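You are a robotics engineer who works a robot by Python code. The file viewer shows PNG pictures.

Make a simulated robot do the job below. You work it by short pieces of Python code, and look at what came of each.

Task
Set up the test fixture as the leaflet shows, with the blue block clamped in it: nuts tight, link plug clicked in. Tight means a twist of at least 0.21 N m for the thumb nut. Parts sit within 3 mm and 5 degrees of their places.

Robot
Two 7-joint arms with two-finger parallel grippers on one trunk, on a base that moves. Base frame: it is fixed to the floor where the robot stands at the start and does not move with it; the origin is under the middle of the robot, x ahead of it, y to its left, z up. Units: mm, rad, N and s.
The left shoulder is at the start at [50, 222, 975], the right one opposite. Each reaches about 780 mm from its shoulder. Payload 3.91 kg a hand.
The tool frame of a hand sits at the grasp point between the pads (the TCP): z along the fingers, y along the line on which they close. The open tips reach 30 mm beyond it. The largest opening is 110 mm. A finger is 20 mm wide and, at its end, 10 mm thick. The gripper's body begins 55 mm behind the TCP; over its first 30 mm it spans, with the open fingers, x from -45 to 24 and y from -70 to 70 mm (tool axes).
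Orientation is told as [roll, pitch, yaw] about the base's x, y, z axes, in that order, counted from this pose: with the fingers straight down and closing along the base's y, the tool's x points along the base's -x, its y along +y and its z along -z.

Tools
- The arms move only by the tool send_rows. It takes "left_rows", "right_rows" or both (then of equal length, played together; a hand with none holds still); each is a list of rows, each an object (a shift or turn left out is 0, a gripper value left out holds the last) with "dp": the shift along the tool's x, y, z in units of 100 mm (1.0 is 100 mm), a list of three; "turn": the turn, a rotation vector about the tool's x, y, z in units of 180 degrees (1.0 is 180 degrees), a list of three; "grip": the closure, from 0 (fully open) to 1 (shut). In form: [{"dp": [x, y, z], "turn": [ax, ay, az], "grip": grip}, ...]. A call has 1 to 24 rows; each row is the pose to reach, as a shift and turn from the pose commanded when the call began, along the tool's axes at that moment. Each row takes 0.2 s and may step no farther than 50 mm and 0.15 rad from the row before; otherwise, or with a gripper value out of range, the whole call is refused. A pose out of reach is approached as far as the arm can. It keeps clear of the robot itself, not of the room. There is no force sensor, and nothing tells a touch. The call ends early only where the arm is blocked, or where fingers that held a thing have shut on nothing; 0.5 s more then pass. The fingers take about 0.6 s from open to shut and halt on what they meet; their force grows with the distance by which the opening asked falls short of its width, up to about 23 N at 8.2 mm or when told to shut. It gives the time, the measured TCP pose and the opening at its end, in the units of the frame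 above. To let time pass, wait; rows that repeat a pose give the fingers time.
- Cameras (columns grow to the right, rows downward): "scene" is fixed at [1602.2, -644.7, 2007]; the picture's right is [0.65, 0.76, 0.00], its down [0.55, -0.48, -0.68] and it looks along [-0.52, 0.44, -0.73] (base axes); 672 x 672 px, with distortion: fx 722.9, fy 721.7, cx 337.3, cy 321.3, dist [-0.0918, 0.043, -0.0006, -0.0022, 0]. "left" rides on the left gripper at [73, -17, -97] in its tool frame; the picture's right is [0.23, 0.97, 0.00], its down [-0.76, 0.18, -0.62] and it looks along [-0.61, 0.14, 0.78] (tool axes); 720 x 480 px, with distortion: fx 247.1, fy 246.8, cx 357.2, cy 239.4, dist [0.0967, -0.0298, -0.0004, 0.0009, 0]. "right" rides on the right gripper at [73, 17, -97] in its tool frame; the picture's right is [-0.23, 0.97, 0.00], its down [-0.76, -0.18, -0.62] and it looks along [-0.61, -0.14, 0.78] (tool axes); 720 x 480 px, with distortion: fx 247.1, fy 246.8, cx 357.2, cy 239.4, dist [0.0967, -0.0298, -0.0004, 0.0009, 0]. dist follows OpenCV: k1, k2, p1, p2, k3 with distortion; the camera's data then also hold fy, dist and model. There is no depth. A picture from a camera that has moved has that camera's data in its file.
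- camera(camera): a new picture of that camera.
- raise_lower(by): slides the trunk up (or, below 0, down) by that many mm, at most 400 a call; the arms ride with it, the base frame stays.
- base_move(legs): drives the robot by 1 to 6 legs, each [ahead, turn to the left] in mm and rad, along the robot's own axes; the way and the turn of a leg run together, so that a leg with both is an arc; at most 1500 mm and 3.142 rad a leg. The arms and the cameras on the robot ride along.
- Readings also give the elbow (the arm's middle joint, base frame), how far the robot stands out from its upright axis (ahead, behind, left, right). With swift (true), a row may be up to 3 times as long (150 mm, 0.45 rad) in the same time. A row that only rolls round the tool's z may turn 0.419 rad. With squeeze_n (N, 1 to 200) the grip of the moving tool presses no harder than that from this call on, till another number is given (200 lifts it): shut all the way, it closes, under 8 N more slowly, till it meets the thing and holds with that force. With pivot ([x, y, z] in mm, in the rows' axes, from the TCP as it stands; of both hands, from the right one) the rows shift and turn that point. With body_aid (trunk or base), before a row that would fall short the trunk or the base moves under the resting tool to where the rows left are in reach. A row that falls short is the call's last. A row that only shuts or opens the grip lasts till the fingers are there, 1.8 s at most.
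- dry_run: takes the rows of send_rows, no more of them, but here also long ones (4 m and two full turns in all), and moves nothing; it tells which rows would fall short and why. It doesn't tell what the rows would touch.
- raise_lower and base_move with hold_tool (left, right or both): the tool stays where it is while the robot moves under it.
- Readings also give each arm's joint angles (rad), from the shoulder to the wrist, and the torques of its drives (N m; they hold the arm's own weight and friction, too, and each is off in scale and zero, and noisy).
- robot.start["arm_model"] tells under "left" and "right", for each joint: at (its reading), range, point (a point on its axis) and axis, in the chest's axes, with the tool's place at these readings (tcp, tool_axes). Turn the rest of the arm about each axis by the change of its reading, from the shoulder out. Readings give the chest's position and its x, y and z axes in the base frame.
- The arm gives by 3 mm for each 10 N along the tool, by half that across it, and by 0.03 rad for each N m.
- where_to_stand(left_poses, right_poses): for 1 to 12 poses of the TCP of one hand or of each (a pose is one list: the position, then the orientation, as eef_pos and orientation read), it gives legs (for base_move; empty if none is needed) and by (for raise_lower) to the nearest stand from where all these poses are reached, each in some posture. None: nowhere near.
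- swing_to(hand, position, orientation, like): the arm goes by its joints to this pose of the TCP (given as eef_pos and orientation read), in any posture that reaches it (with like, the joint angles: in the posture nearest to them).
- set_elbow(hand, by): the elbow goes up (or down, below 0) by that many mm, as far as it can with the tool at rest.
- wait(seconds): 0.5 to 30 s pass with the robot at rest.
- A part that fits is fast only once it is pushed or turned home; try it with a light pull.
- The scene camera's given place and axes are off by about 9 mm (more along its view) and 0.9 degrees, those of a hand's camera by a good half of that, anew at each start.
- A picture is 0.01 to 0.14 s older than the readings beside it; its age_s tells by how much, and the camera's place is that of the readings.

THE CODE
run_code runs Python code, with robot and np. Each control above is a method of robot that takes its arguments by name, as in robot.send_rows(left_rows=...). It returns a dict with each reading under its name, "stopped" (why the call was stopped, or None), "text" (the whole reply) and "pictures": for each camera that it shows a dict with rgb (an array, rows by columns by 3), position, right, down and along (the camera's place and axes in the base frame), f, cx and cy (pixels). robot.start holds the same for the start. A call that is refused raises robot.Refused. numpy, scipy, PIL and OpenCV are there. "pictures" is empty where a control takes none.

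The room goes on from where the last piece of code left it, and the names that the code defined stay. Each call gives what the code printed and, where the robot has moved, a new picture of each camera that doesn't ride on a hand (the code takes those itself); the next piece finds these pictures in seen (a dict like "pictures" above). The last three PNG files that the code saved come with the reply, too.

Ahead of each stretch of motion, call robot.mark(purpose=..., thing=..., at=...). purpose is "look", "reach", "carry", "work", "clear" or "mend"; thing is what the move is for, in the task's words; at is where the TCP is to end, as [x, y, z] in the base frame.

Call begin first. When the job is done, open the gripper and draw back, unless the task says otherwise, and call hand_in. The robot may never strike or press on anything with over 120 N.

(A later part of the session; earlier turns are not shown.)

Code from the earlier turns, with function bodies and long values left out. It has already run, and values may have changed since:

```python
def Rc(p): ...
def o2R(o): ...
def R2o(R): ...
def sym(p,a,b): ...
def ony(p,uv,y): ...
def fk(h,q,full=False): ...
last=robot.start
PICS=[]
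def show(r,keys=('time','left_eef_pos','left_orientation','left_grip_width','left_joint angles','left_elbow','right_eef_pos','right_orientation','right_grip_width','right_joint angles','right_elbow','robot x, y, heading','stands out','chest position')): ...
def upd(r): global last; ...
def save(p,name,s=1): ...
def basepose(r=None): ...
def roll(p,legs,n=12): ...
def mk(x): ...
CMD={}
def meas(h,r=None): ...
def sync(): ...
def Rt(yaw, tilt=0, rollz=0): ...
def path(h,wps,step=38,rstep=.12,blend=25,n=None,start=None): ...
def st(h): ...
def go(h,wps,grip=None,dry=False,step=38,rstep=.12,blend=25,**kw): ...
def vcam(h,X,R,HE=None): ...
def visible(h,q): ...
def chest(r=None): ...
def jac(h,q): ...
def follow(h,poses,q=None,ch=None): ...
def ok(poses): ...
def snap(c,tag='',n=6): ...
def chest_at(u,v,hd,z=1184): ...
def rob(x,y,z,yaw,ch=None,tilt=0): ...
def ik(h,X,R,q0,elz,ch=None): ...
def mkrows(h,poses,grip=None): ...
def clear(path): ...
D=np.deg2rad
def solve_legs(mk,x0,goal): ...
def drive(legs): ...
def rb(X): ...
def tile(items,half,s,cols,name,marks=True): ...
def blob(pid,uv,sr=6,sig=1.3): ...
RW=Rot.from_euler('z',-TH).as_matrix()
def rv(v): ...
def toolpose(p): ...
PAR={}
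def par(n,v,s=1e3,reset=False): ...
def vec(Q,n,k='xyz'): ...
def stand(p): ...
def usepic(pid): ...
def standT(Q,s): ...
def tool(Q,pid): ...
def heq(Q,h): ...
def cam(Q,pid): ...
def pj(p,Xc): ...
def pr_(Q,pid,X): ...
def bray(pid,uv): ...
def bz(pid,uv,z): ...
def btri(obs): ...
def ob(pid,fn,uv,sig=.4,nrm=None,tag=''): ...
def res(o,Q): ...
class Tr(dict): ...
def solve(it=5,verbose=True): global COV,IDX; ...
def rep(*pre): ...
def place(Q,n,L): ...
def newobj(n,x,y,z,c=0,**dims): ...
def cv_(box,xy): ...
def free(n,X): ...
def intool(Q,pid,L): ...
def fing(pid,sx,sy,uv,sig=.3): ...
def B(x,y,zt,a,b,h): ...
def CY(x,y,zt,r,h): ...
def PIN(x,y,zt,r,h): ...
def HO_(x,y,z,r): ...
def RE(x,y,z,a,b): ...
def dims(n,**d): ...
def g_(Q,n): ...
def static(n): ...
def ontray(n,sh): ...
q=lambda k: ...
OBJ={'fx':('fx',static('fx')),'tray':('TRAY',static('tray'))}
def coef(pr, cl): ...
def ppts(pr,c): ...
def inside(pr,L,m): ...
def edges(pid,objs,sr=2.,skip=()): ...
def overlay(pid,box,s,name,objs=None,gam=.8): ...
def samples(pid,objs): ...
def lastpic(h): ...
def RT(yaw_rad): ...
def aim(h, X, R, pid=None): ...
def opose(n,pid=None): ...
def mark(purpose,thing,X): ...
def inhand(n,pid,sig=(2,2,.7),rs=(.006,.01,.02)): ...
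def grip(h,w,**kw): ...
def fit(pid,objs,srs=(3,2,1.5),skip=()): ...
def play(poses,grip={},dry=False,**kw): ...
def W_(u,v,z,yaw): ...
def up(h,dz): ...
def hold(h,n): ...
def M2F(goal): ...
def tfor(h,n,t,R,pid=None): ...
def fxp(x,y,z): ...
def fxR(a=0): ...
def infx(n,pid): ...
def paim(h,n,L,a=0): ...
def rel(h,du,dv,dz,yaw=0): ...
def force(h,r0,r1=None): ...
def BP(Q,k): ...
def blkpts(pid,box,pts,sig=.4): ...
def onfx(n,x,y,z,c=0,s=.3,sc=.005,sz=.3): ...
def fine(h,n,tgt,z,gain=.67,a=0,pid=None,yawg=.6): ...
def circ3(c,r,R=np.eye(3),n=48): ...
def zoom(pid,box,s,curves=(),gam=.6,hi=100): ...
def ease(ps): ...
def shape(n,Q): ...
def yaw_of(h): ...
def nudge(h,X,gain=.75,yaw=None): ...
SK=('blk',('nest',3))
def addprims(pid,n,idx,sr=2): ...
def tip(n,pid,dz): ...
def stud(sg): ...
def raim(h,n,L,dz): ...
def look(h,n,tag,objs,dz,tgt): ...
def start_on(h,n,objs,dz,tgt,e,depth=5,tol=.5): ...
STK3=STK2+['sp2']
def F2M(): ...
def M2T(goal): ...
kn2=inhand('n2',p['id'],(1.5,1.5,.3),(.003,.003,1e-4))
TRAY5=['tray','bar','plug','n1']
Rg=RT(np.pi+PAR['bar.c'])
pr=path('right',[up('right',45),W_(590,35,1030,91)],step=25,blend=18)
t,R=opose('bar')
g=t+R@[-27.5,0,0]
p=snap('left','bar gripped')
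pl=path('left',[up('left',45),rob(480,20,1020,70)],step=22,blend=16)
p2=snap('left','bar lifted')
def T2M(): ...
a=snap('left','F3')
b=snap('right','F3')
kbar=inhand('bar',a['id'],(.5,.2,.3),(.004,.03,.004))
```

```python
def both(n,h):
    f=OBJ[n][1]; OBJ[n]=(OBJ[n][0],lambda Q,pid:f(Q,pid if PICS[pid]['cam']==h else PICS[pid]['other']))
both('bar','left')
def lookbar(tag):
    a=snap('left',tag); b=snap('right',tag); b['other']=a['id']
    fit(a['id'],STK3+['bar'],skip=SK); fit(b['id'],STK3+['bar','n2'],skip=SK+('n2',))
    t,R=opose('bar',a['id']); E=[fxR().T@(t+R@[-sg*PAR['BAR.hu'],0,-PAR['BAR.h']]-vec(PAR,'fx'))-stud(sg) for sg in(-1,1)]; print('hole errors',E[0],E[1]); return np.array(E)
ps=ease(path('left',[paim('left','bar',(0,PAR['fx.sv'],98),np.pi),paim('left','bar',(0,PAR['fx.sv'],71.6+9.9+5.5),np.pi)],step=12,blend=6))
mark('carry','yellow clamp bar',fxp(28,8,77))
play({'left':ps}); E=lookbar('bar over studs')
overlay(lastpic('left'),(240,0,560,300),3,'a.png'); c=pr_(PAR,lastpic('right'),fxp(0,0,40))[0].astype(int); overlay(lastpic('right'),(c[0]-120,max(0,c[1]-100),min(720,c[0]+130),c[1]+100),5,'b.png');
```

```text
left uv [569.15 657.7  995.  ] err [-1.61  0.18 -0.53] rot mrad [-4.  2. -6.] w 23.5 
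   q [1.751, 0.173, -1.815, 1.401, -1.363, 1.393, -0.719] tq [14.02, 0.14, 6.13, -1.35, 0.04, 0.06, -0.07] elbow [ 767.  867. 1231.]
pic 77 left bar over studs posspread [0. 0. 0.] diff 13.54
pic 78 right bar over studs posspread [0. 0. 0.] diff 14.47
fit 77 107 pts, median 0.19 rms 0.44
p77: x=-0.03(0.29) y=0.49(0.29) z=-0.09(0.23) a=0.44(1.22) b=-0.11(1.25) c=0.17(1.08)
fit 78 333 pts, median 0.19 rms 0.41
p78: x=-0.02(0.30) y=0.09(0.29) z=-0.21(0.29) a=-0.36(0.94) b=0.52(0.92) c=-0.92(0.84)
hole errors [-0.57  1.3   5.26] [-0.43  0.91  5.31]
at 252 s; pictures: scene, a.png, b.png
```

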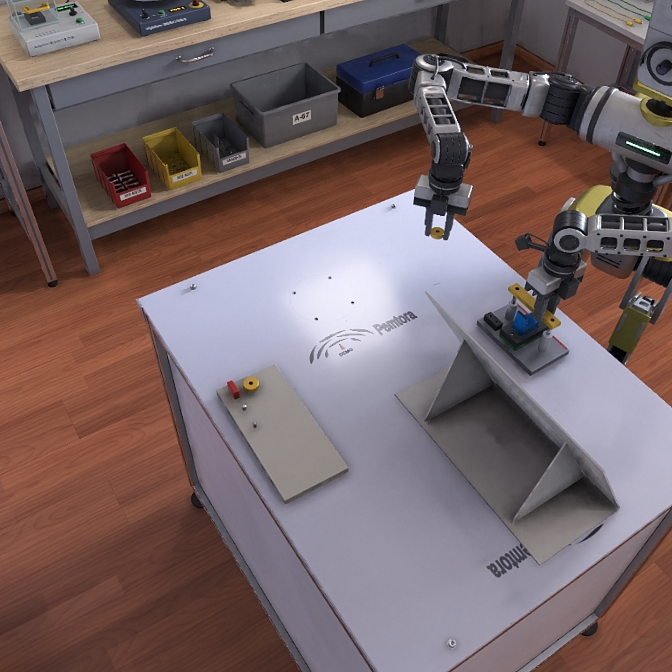

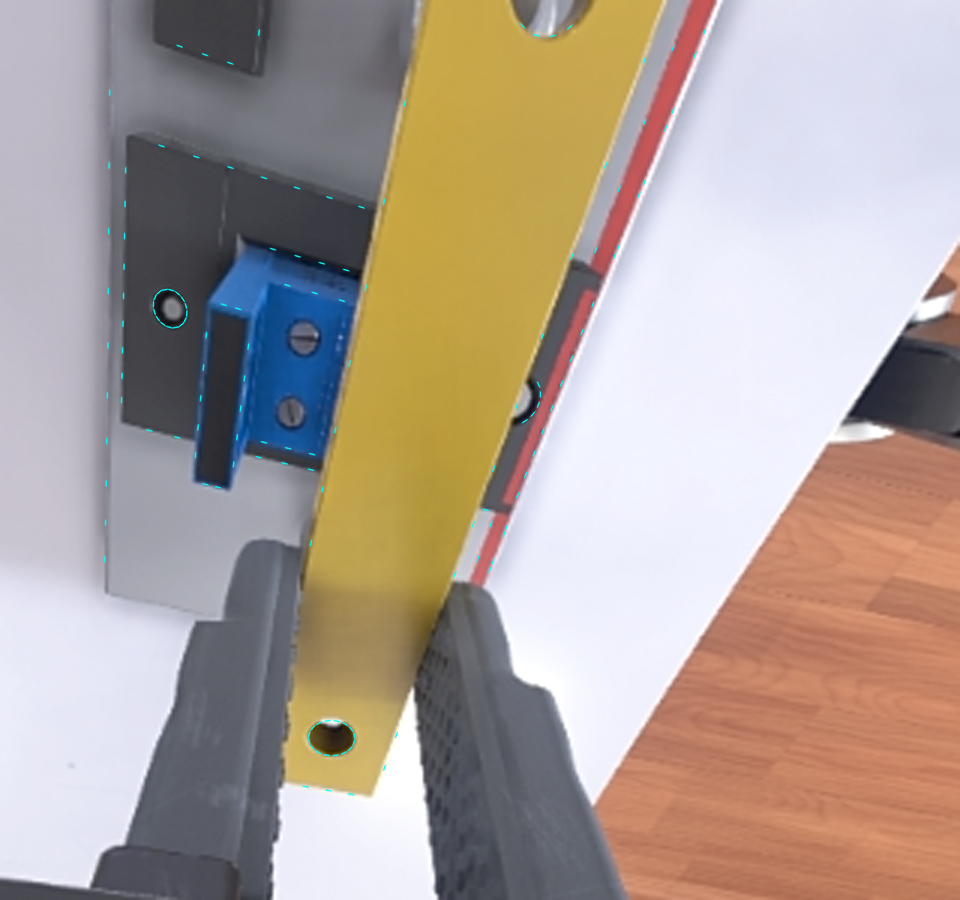

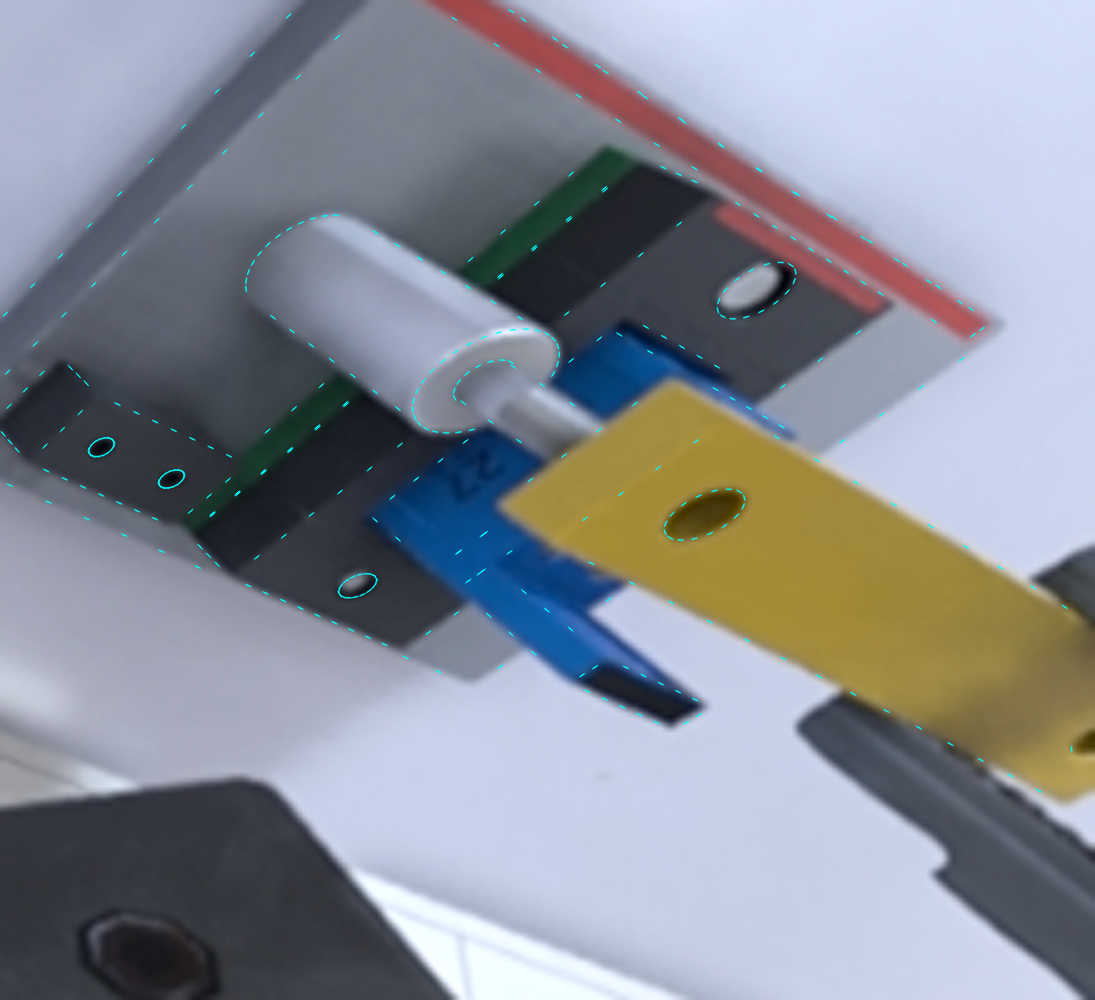

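```python
def barfix(E,dz,g=.7):
    yaw=(E[1,1]-E[0,1])/104; ev=E[:,1].mean()+yaw*28.4
    return rel('left',-g*E[:,0].mean(),-g*ev,dz,-g*yaw)
go('left',[barfix(E,1.7-E[:,2].min())],step=2.5); E=lookbar('bar near studs')
if np.hypot(E[:,0],E[:,1]).max()<.75:
    r0=last
    go('left',[barfix(E,-.8,.55),barfix(E,-5-E[:,2].mean(),.55)],step=2.2,blend=0); print(force('left',r0))
    kbar=inhand('bar',lastpic('left'),(.3,.2,.5),(.004,.03,.004)); both('bar','left'); E=lookbar('bar started'); rep(kbar)
overlay(lastpic('right'),(c[0]-120,max(0,c[1]-100),min(720,c[0]+130),c[1]+100),4,'b.png');
```

```text
left uv [571.59 656.25 992.8 ] err [ 0.48 -0.58  0.84] rot mrad [-4.  2. -9.] w 23.5 
   q [1.744, 0.169, -1.817, 1.391, -1.367, 1.389, -0.726] tq [13.77, 0.42, 5.73, -1.16, -0.08, -0.08, -0.07] elbow [ 768.  859. 1229.]
pic 79 left bar near studs posspread [0. 0. 0.] diff 4.5
pic 80 right bar near studs posspread [0. 0. 0.] diff 2.94
fit 79 112 pts, median 0.11 rms 0.42
p79: x=-0.11(0.24) y=-0.17(0.25) z=-0.33(0.22) a=-0.37(1.21) b=-0.08(1.25) c=0.64(1.00)
fit 80 346 pts, median 0.19 rms 0.41
p80: x=-0.03(0.27) y=0.05(0.26) z=-0.20(0.28) a=-0.20(0.92) b=0.39(0.87) c=-0.68(0.80)
hole errors [ 0.22 -0.85  2.43] [ 0.32 -1.21  2.51]
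at 253 s; pictures: scene, b.png
```

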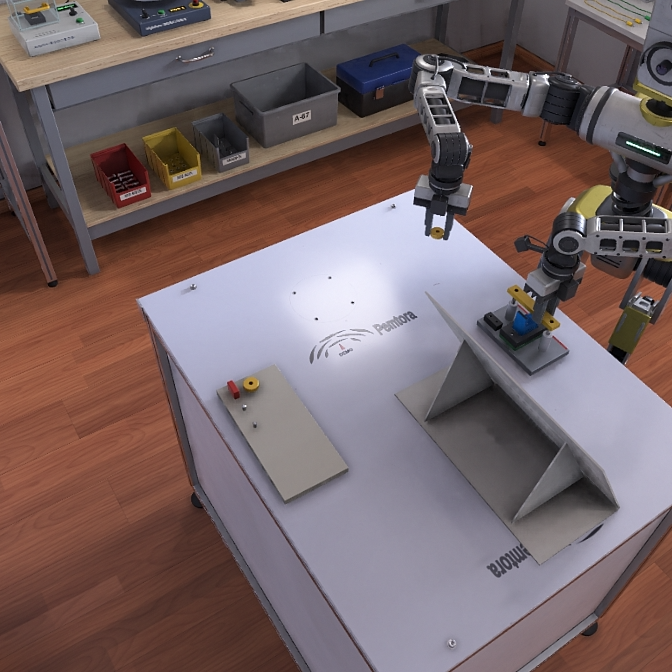

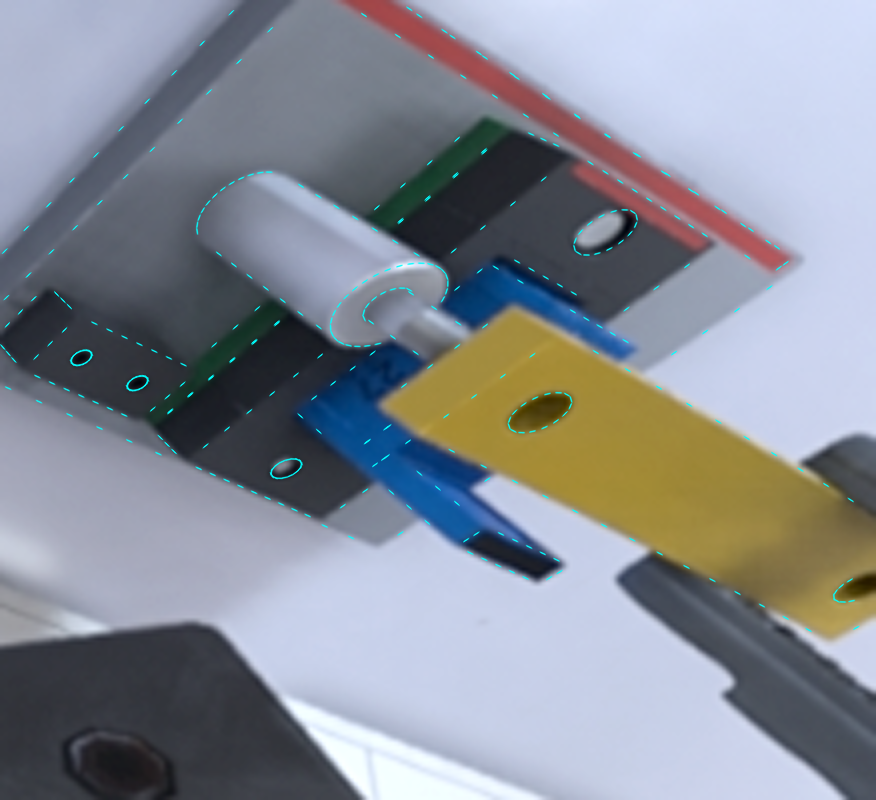

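```python
go('left',[barfix(E,-1.5,.5)],step=2.5); E=lookbar('bar near studs')
if np.hypot(E[:,0],E[:,1]).max()<.9:
    r0=last
    go('left',[barfix(E,-.8,.4),barfix(E,-4.5-E[:,2].mean(),.4)],step=2.2,blend=0); print(force('left',r0))
    kbar=inhand('bar',lastpic('left'),(.3,.2,.5),(.004,.03,.004)); both('bar','left'); E=lookbar('bar started'); rep(kbar)
overlay(lastpic('right'),(c[0]-120,max(0,c[1]-100),min(720,c[0]+130),c[1]+100),4,'b.png');
```

```text
left uv [570.08 658.25 989.8 ] err [-0.9   0.86 -0.66] rot mrad [-4.  0. -1.] w 23.5 
   q [1.742, 0.171, -1.82, 1.398, -1.372, 1.384, -0.71] tq [14.01, 0.88, 5.91, -0.77, -0.08, -0.07, -0.02] elbow [ 768.  863. 1226.]
pic 81 left bar near studs posspread [0. 0. 0.] diff 1.27
pic 82 right bar near studs posspread [0. 0. 0.] diff 8.74
fit 81 110 pts, median 0.16 rms 0.37
p81: x=-0.09(0.22) y=-0.47(0.22) z=-0.02(0.21) a=-0.59(1.21) b=0.09(1.25) c=0.58(0.99)
fit 82 343 pts, median 0.18 rms 0.39
p82: x=0.08(0.26) y=0.15(0.25) z=-0.18(0.28) a=-0.24(0.92) b=0.50(0.86) c=-0.53(0.78)
hole errors [-0.32 -0.25 -0.16] [-0.26  0.35  0.09]
left uv [571.06 657.79 987.2 ] err [-0.04  0.48  1.2 ] rot mrad [-2. -1. -2.] w 23.5 
   q [1.735, 0.168, -1.822, 1.391, -1.374, 1.382, -0.719] tq [13.88, 0.5, 5.75, -1.01, -0.28, -0.19, -0.01] elbow [ 766.  866. 1226.]
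[-0.62 -1.43 -1.06]
pic 83 left bar started posspread [0. 0. 0.] diff 2.83
pic 84 right bar started posspread [0. 0. 0.] diff 4.98
fit 83 113 pts, median 0.14 rms 0.42
p83: x=-0.03(0.20) y=-0.32(0.21) z=-0.24(0.21) a=-0.68(1.21) b=0.03(1.24) c=0.61(0.99)
fit 84 350 pts, median 0.2 rms 0.4
p84: x=0.04(0.26) y=0.13(0.25) z=-0.22(0.28) a=-0.13(0.93) b=0.33(0.90) c=-0.41(0.77)
hole errors [-0.1  -0.57 -3.23] [-0.05 -0.23 -2.99]
bar_h16: x=28.51(0.11) y=0.09(0.09) z=21.19(0.19) a=-0.34(3.93) b=0.33(2.08) c=-0.98(1.31)
at 254 s; pictures: scene, b.png
```

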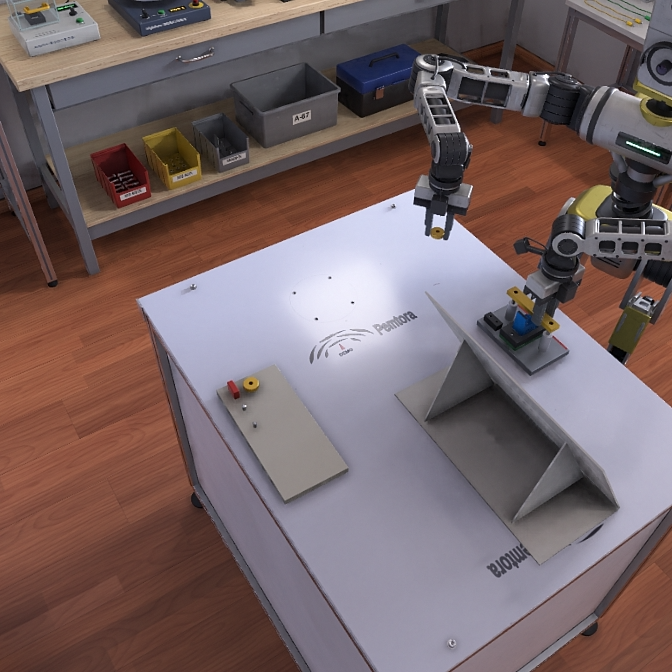

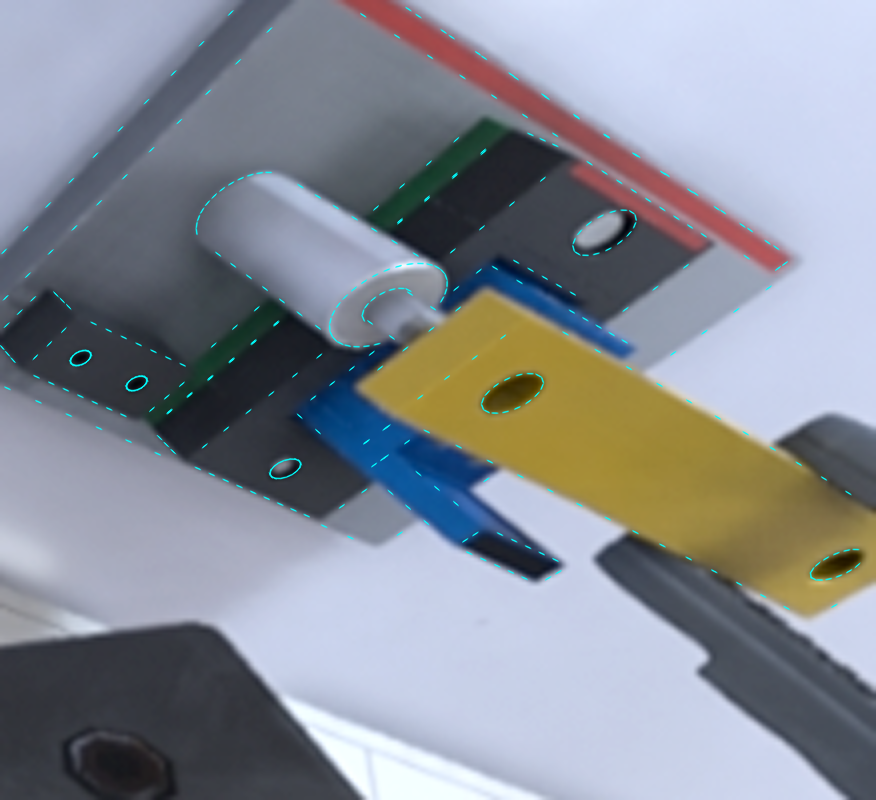

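```python
play({'left':ease(path('left',[rel('left',0,.15,-21.6)],step=6))}); print(force('left',r0))
kbar=inhand('bar',lastpic('left'),(.3,.2,.5),(.004,.03,.004)); both('bar','left'); E=lookbar('bar down'); rep(kbar); print(E[:,2]+PAR['fx.sh'])
overlay(lastpic('right'),(c[0]-120,max(0,c[1]-100),min(720,c[0]+130),c[1]+100),5,'b.png'); overlay(lastpic('left'),(240,0,560,330),3,'a.png');
```

```text
left uv [569.95 658.43 963.9 ] err [-1.14  0.97 -0.5 ] rot mrad [-2. -1. -2.] w 23.5 
   q [1.698, 0.164, -1.845, 1.391, -1.405, 1.347, -0.712] tq [13.57, 0.35, 6.23, -0.84, 0.12, -0.15, -0.07] elbow [ 769.  859. 1216.]
[-1.27 -0.62 -0.79]
pic 85 left bar down posspread [0. 0. 0.] diff 10.3
pic 86 right bar down posspread [0. 0. 0.] diff 7.42
fit 85 121 pts, median 0.25 rms 0.48
p85: x=0.46(0.18) y=-0.21(0.18) z=-0.06(0.16) a=0.19(1.07) b=-0.09(1.25) c=0.21(0.93)
fit 86 339 pts, median 0.18 rms 0.41
p86: x=0.04(0.23) y=0.17(0.24) z=-0.31(0.26) a=-0.21(0.87) b=0.27(0.79) c=-0.56(0.74)
hole errors [ -0.18   0.04 -25.03] [ -0.14  -0.12 -24.89]
bar_h17: x=28.63(0.22) y=-0.08(0.09) z=20.83(0.25) a=-0.04(3.96) b=1.19(2.48) c=3.71(1.70)
[46.64 46.78]
at 256 s; pictures: scene, b.png, a.png
```

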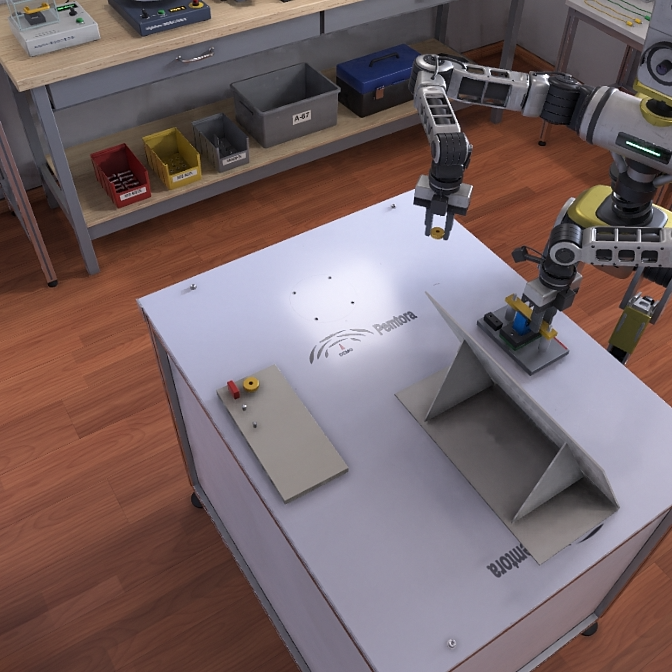

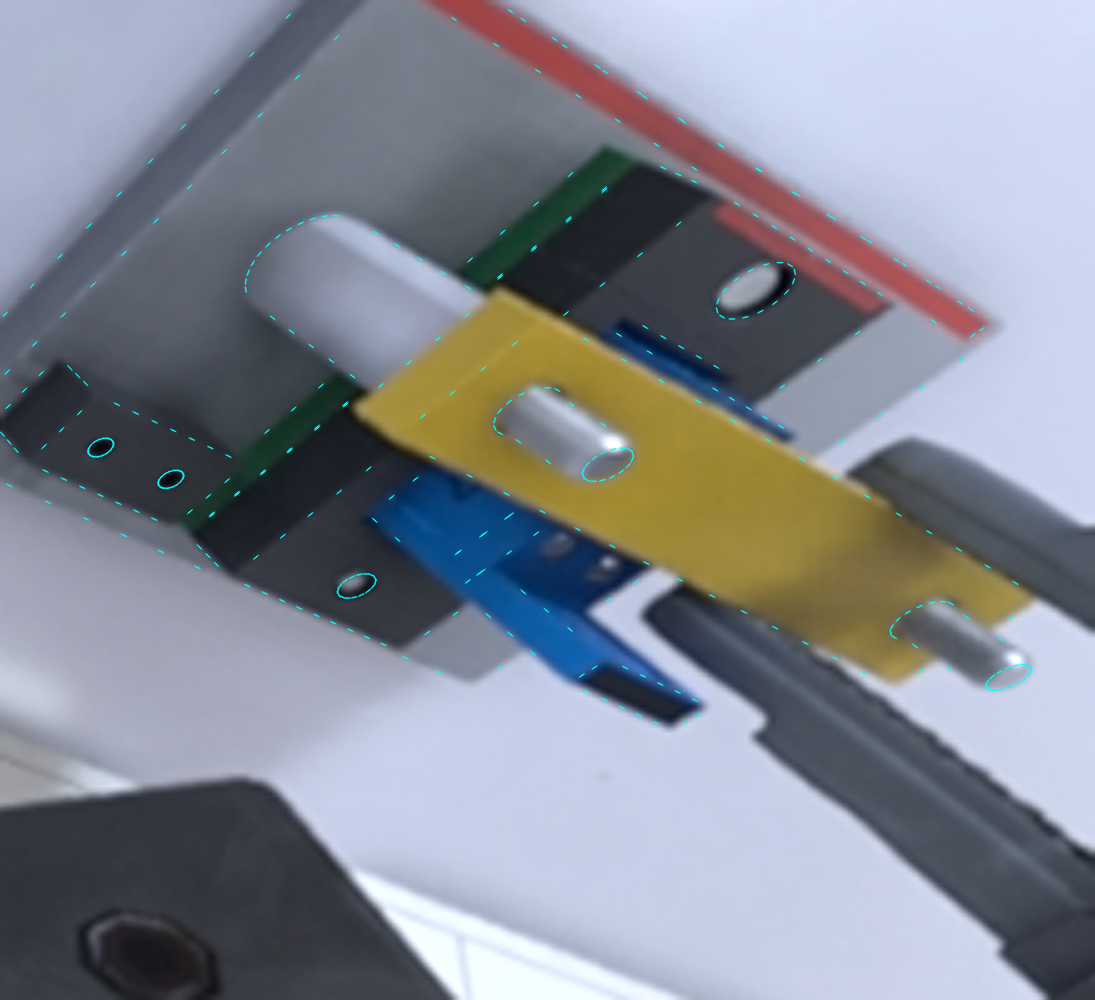

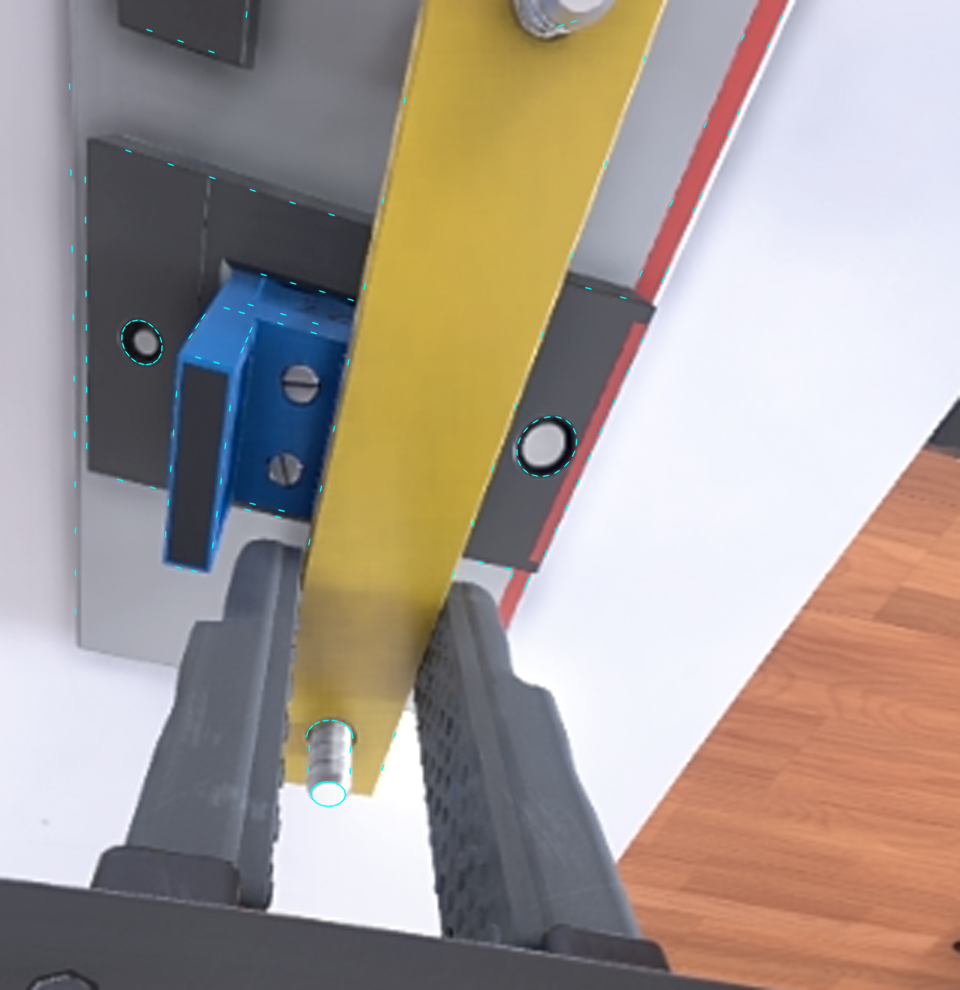

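```python
mark('clear','yellow clamp bar',[720,730,1045]); grip('left',34)
kbarf=onfx('bar',0,PAR['fx.sv'],56.3,np.pi,s=.4,sc=.008,sz=.8); STK4=STK3+['bar']; SK=('blk',('nest',3),('bar',1),('bar',2))
HN=PAR['NUT.h']
def naim(h,n,L,yaw):
    pid=lastpic(h); usepic(pid); t,R=opose(n,pid); X,Rr=tool(PAR,pid); a=np.arctan2(R[1,0],R[0,0])+D(yaw)-np.arctan2(-Rr[1,0],-Rr[0,0])
    return aim(h,*tfor(h,n,fxp(L[0],L[1],L[2]+HN),rv([0,0,a])))
pl=path('left',[up('left',55),W_(720,730,1045,95)],step=26,blend=14)
for yw in(-40,-35,-30):
    pr=hold('right',5)+ease(path('right',[naim('right','n2',stud(-1)+[-8,-3,28],yw),naim('right','n2',stud(-1)+[0,0,19],yw),naim('right','n2',stud(-1)+[0,0,6],yw)],step=22,blend=10)); q=follow('right',pr)[0]; print(yw,q)
    if q[6]<-2.62: break
assert ok({'left':pl,'right':pr})
mark('carry','thumb nut',fxp(-52,8.5,103))
play({'left':pl,'right':pr},{'left':[34]*4+[46]}); e=look('right','n2','nut over stud',STK4,HN,stud(-1)); rep(kbarf,kn2); overlay(lastpic('right'),(270,70,520,290),4,'a.png')
p=snap('left','side view'); save(p,'b.png',2)
```

```text
left uv [569.77 658.3  963.9 ] err [-1.33  0.85 -0.5 ] rot mrad [-2. -1. -2.] w 34.5 
   q [1.696, 0.162, -1.845, 1.391, -1.405, 1.347, -0.712] tq [13.67, 0.3, 5.8, -0.87, -0.02, 0.01, -0.03] elbow [ 769.  859. 1216.]
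-40 [ 1.7   0.47 -1.72  1.7  -1.47  1.47 -2.45]
-35 [ 1.7   0.47 -1.71  1.7  -1.47  1.47 -2.54]
-30 [ 1.7   0.47 -1.71  1.7  -1.47  1.47 -2.63]
left uv [ 718.61  729.36 1044.5 ] err [-1.39 -0.64 -0.5 ] rot mrad [-1. -3. -2.] w 46.1 
   q [1.983, 0.658, -1.953, 1.737, -1.272, 1.403, 0.73] tq [11.72, -1.47, 5.9, -1.59, -0.06, 0.07, -0.09] elbow [ 871.  969. 1273.]
right uv [490.88 656.28 999.8 ] err [ 0.95 -0.1   1.58] rot mrad [ 4. -1. -1.] w 29.1 
   q [1.689, 0.469, -1.702, 1.688, -1.475, 1.48, -2.635] tq [12.05, -0.11, 8.51, -0.65, 0.04, 0.01, -0.02] elbow [ 202.  682. 1212.]
pic 87 right nut over stud posspread [0. 0. 0.] diff 8.23
fit 87 211 pts, median 0.22 rms 0.44
p87: x=-0.31(0.20) y=-0.17(0.20) z=-0.01(0.22) a=-0.02(1.20) b=-0.20(1.13) c=0.10(0.87)
n2 lower end [-51.31   7.34  78.99] lean mrad [-0.3 -3.7]
   off [ 0.66 -1.16  7.32]
bar_f18: x=-0.30(0.25) y=8.32(0.27) z=56.19(0.59) c=3142.34(4.86)
n2_h13: x=-0.61(0.20) y=-0.00(0.09) z=19.24(0.25) a=-0.45(2.95) b=1.06(2.89) c=0.00(0.10)
pic 88 left side view posspread [0. 0. 0.] diff 3.12
at 260 s; pictures: scene, a.png, b.png
```

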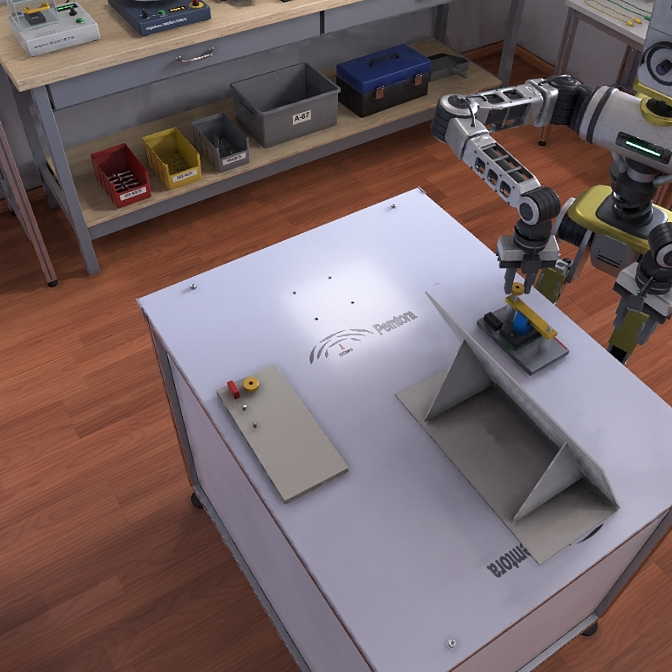

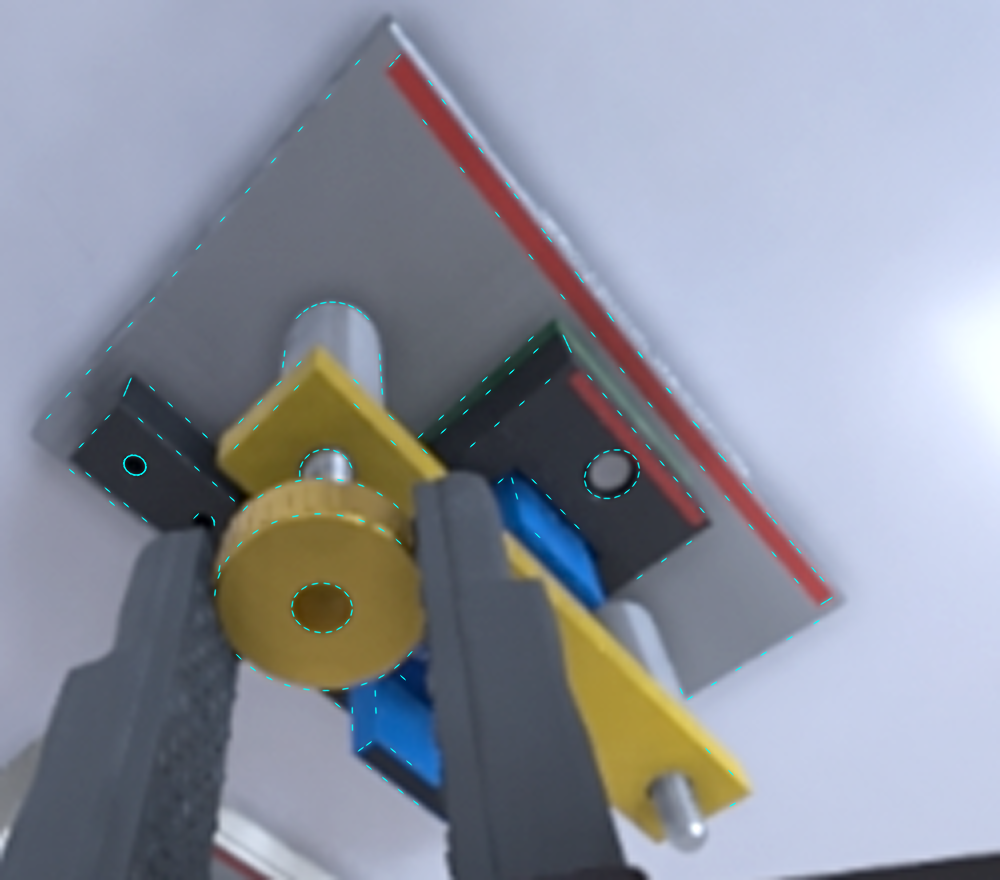

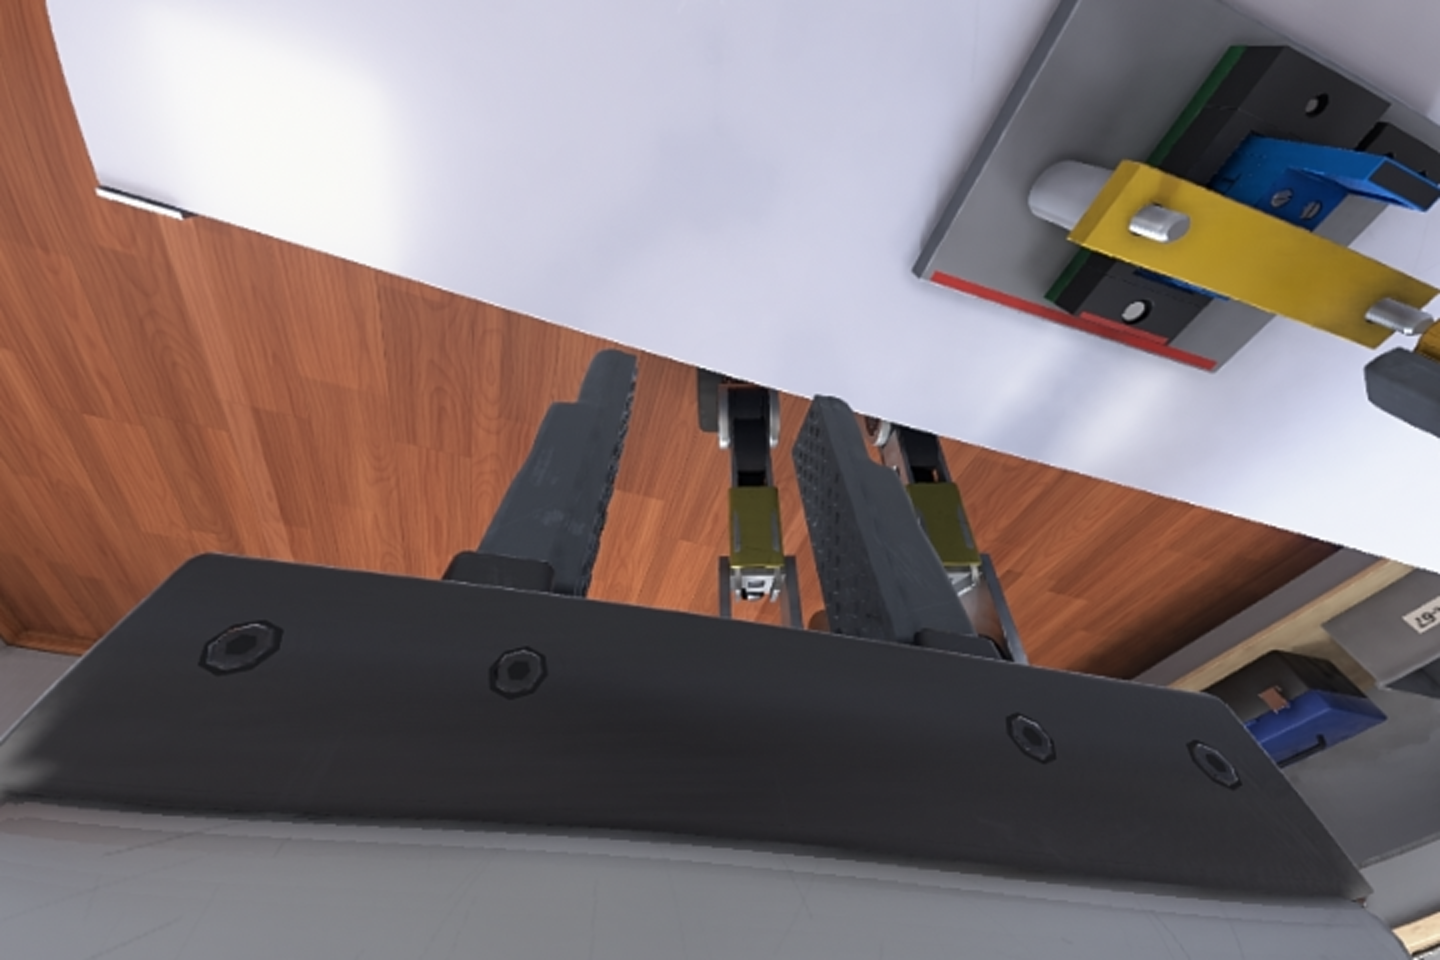

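```python
rfree=last
def start_on(h,n,objs,dz,tgt,e,depth=5,tol=.7):
    go(h,[rel(h,-.55*e[0],-.55*e[1],2.2-e[2])],step=2.5); e=look(h,n,'near',objs,dz,tgt)
    if np.hypot(*e[:2])>tol and e[2]>1.2:
        go(h,[rel(h,-.5*e[0],-.5*e[1],1-e[2])],step=2.5); e=look(h,n,'near',objs,dz,tgt)
    if np.hypot(*e[:2])>.9: return e
    g=.45 if np.hypot(*e[:2])>.25 else 0; r0=last
    go(h,[rel(h,-g*e[0],-g*e[1],-.8),rel(h,-g*e[0],-g*e[1],-depth-e[2])],step=2.2,blend=0); print('   force',force(h,r0))
    return look(h,n,'started',objs,dz,tgt)
e=start_on('right','n2',STK4,HN,stud(-1),e,depth=4); overlay(lastpic('right'),(270,70,520,290),4,'a.png');
```

```text
right uv [490.15 657.79 993.2 ] err [0.59 0.78 0.1 ] rot mrad [ 4. -2. -1.] w 29.1 
   q [1.679, 0.473, -1.709, 1.7, -1.485, 1.47, -2.627] tq [11.96, 0.23, 8.38, -0.27, -0.04, -0.04, 0.06] elbow [ 204.  681. 1210.]
pic 89 right near posspread [0. 0. 0.] diff 3.95
fit 89 210 pts, median 0.2 rms 0.4
p89: x=-0.64(0.19) y=0.18(0.19) z=0.29(0.21) a=0.18(1.19) b=-0.07(1.13) c=0.28(0.86)
n2 lower end [-51.91   9.58  72.43] lean mrad [ 0.5 -3.9]
   off [0.07 1.08 0.76]
at 261 s; pictures: scene, a.png
```

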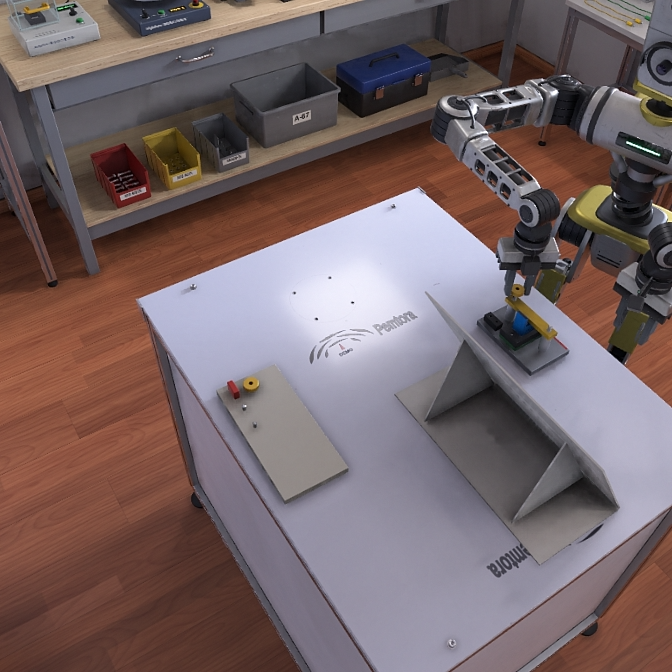

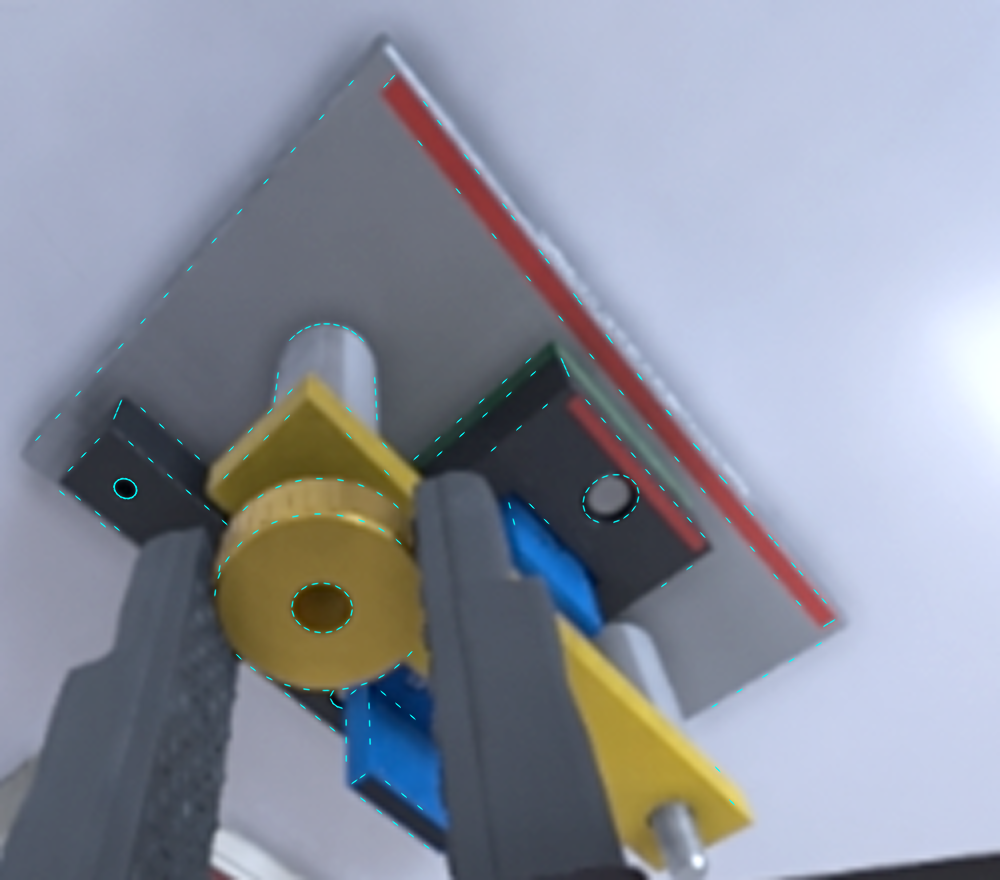

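```python
rfree=last
go('right',[rel('right',0,-.45,-.4)],step=2.5); e=look('right','n2','near',STK4,HN,stud(-1))
if np.hypot(*e[:2])<.9:
    go('right',[rel('right',-.3*e[0],-.3*e[1],-4-e[2])],step=2,blend=0); print(force('right',rfree)); e=look('right','n2','on tip',STK4,HN,stud(-1))
```

```text
right uv [489.5  657.39 991.2 ] err [-0.06  0.83 -1.5 ] rot mrad [ 3. -2. -2.] w 29.1 
   q [1.676, 0.475, -1.709, 1.698, -1.487, 1.468, -2.628] tq [11.99, -0.15, 8.4, -0.51, -0.04, -0.11, -0.02] elbow [ 206.  678. 1207.]
pic 90 right near posspread [0. 0. 0.] diff 1.4
fit 90 212 pts, median 0.18 rms 0.39
p90: x=-0.81(0.18) y=-0.01(0.18) z=0.14(0.21) a=-0.12(1.19) b=0.37(1.11) c=1.21(0.85)
n2 lower end [-52.6    8.79  71.13] lean mrad [ 0.1 -3.8]
   off [-0.63  0.28 -0.55]
right uv [489.62 656.6  990.6 ] err [-0.13  0.12  1.35] rot mrad [ 2. -3. -2.] w 29.1 
   q [1.674, 0.475, -1.71, 1.698, -1.491, 1.464, -2.628] tq [10.96, -0.13, 7.94, -0.99, -0.06, 0.02, -0.06] elbow [ 206.  678. 1207.]
[ 1.71 -1.41 -3.15]
pic 91 right on tip posspread [0. 0. 0.] diff 13.62
fit 91 209 pts, median 0.16 rms 0.4
p91: x=-0.59(0.18) y=-0.14(0.18) z=0.06(0.21) a=-0.27(1.19) b=0.24(1.11) c=1.29(0.86)
n2 lower end [-52.57   8.71  70.06] lean mrad [-0.3 -2.9]
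   off [-0.59  0.21 -1.62]
at 262 s; pictures: scene
```

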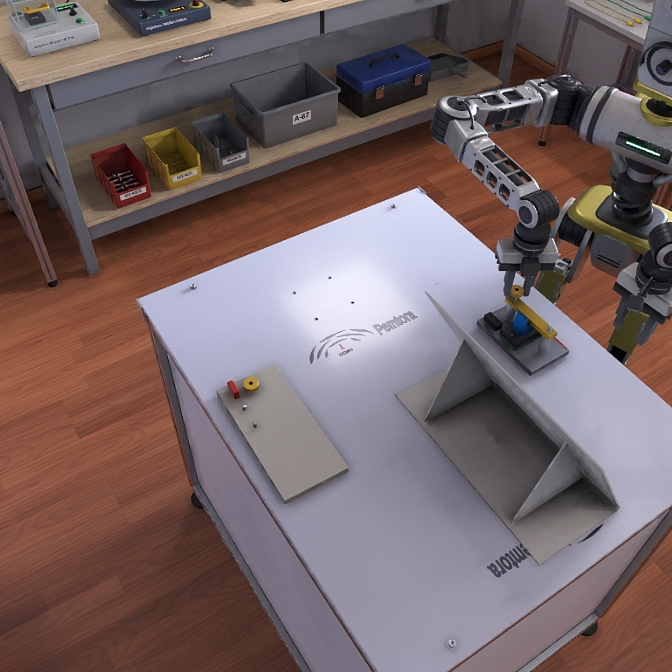

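```python
def screw(h,ang,dz,piv=(0,0),shift=(0,0),per=.4,grip=None):
    X0,Rr=CMD[h]; pv=np.array([piv[0],piv[1],0.]); sh=RW.T@fxR()@[shift[0],shift[1],0]
    for per_ in(per,.148):
        n=int(np.ceil(abs(ang)/per_)); ps=[]
        for i in range(1,n+1):
            R=Rr@rv([0,0,ang*i/n]); ps.append((X0+Rr@pv-R@pv+sh*min(1,i/2)+Rr[:,2]*dz*i/n,R))
        try: return play({h:ps},{h:grip})
        except robot.Refused as ex: print('refused',ex)
mark('work','thumb nut',fxp(-52,8.5,90))
pv=vec(PAR,kn2)[:2]
screw('right',2.4,.7,pv,(.5,-.15)); print(force('right',rfree),last['time'])
kn2=inhand('n2',lastpic('right'),(.4,.1,.4),(.005,.03,1e-4)); e=look('right','n2','turned',STK4,HN,stud(-1)); rep(kn2); overlay(lastpic('right'),(230,90,480,310),4,'a.png');
```

```text
right uv [490.91 656.79 987.9 ] err [-0.5   0.66 -0.65] rot mrad [ 2.  3. -1.] w 29.1 
   q [1.738, 0.454, -1.798, 1.689, -1.44, 1.403, -0.234] tq [12.59, -0.04, 8.95, -1.22, 0.01, 0.05, -0.01] elbow [ 207.  681. 1224.]
[ 1.54 -1.54  0.73] 264.0
pic 92 right turned posspread [0. 0. 0.] diff 5.19
fit 92 206 pts, median 0.19 rms 0.5
p92: x=0.57(0.21) y=-0.36(0.18) z=0.15(0.17) a=-1.18(1.13) b=0.17(1.19) c=-0.50(0.84)
n2 lower end [-51.2    8.23  67.69] lean mrad [-27.3  -2.2]
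   off [ 0.78 -0.28 -4.  ]
n2_h19: x=-0.64(0.21) y=-0.01(0.08) z=19.35(0.30) a=0.09(4.94) b=24.82(16.44) c=-0.00(0.10)
at 264 s; pictures: scene, a.png
```

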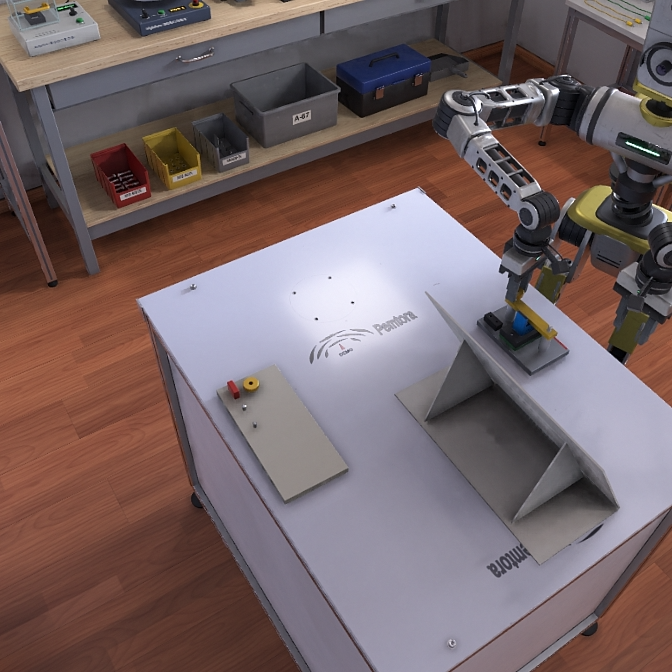

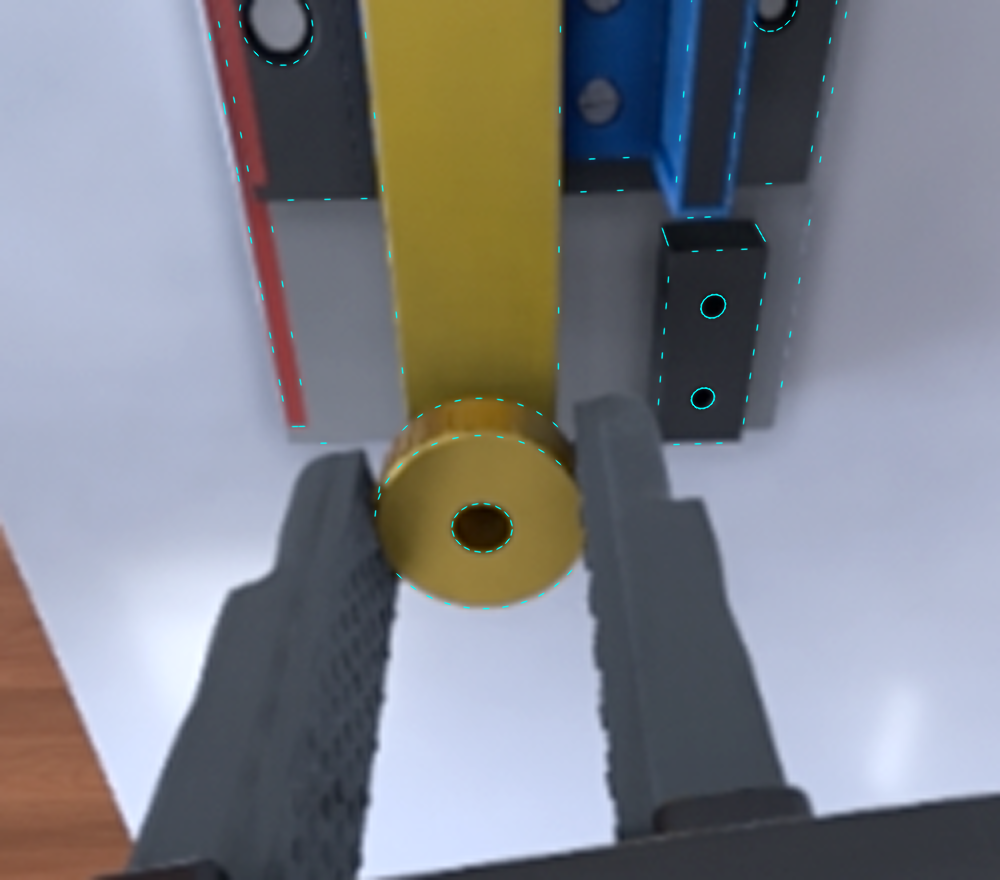

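```python
par(kn2+'.b',0,.004)
go('right',[rel('right',-.2,0,-3)],step=2); print(force('right',rfree)); e1=look('right','n2','pressed',STK4,HN,stud(-1))
```

```text
right uv [490.03 657.87 985.6 ] err [-1.17  1.74  0.05] rot mrad [0. 3. 0.] w 29.1 
   q [1.733, 0.454, -1.799, 1.689, -1.445, 1.4, -0.234] tq [11.79, -0.2, 8.27, -1.06, -0.02, -0.1, -0.04] elbow [ 210.  681. 1222.]
[ 1.9  -1.53 -1.56]
pic 93 right pressed posspread [0. 0. 0.] diff 2.58
fit 93 201 pts, median 0.18 rms 0.49
p93: x=0.50(0.20) y=-0.09(0.17) z=0.38(0.17) a=-0.82(1.10) b=0.42(1.19) c=-0.40(0.83)
n2 lower end [-51.62   8.12  65.28] lean mrad [-3.6  3.7]
   off [ 0.36 -0.38 -6.39]
at 265 s; pictures: scene
```

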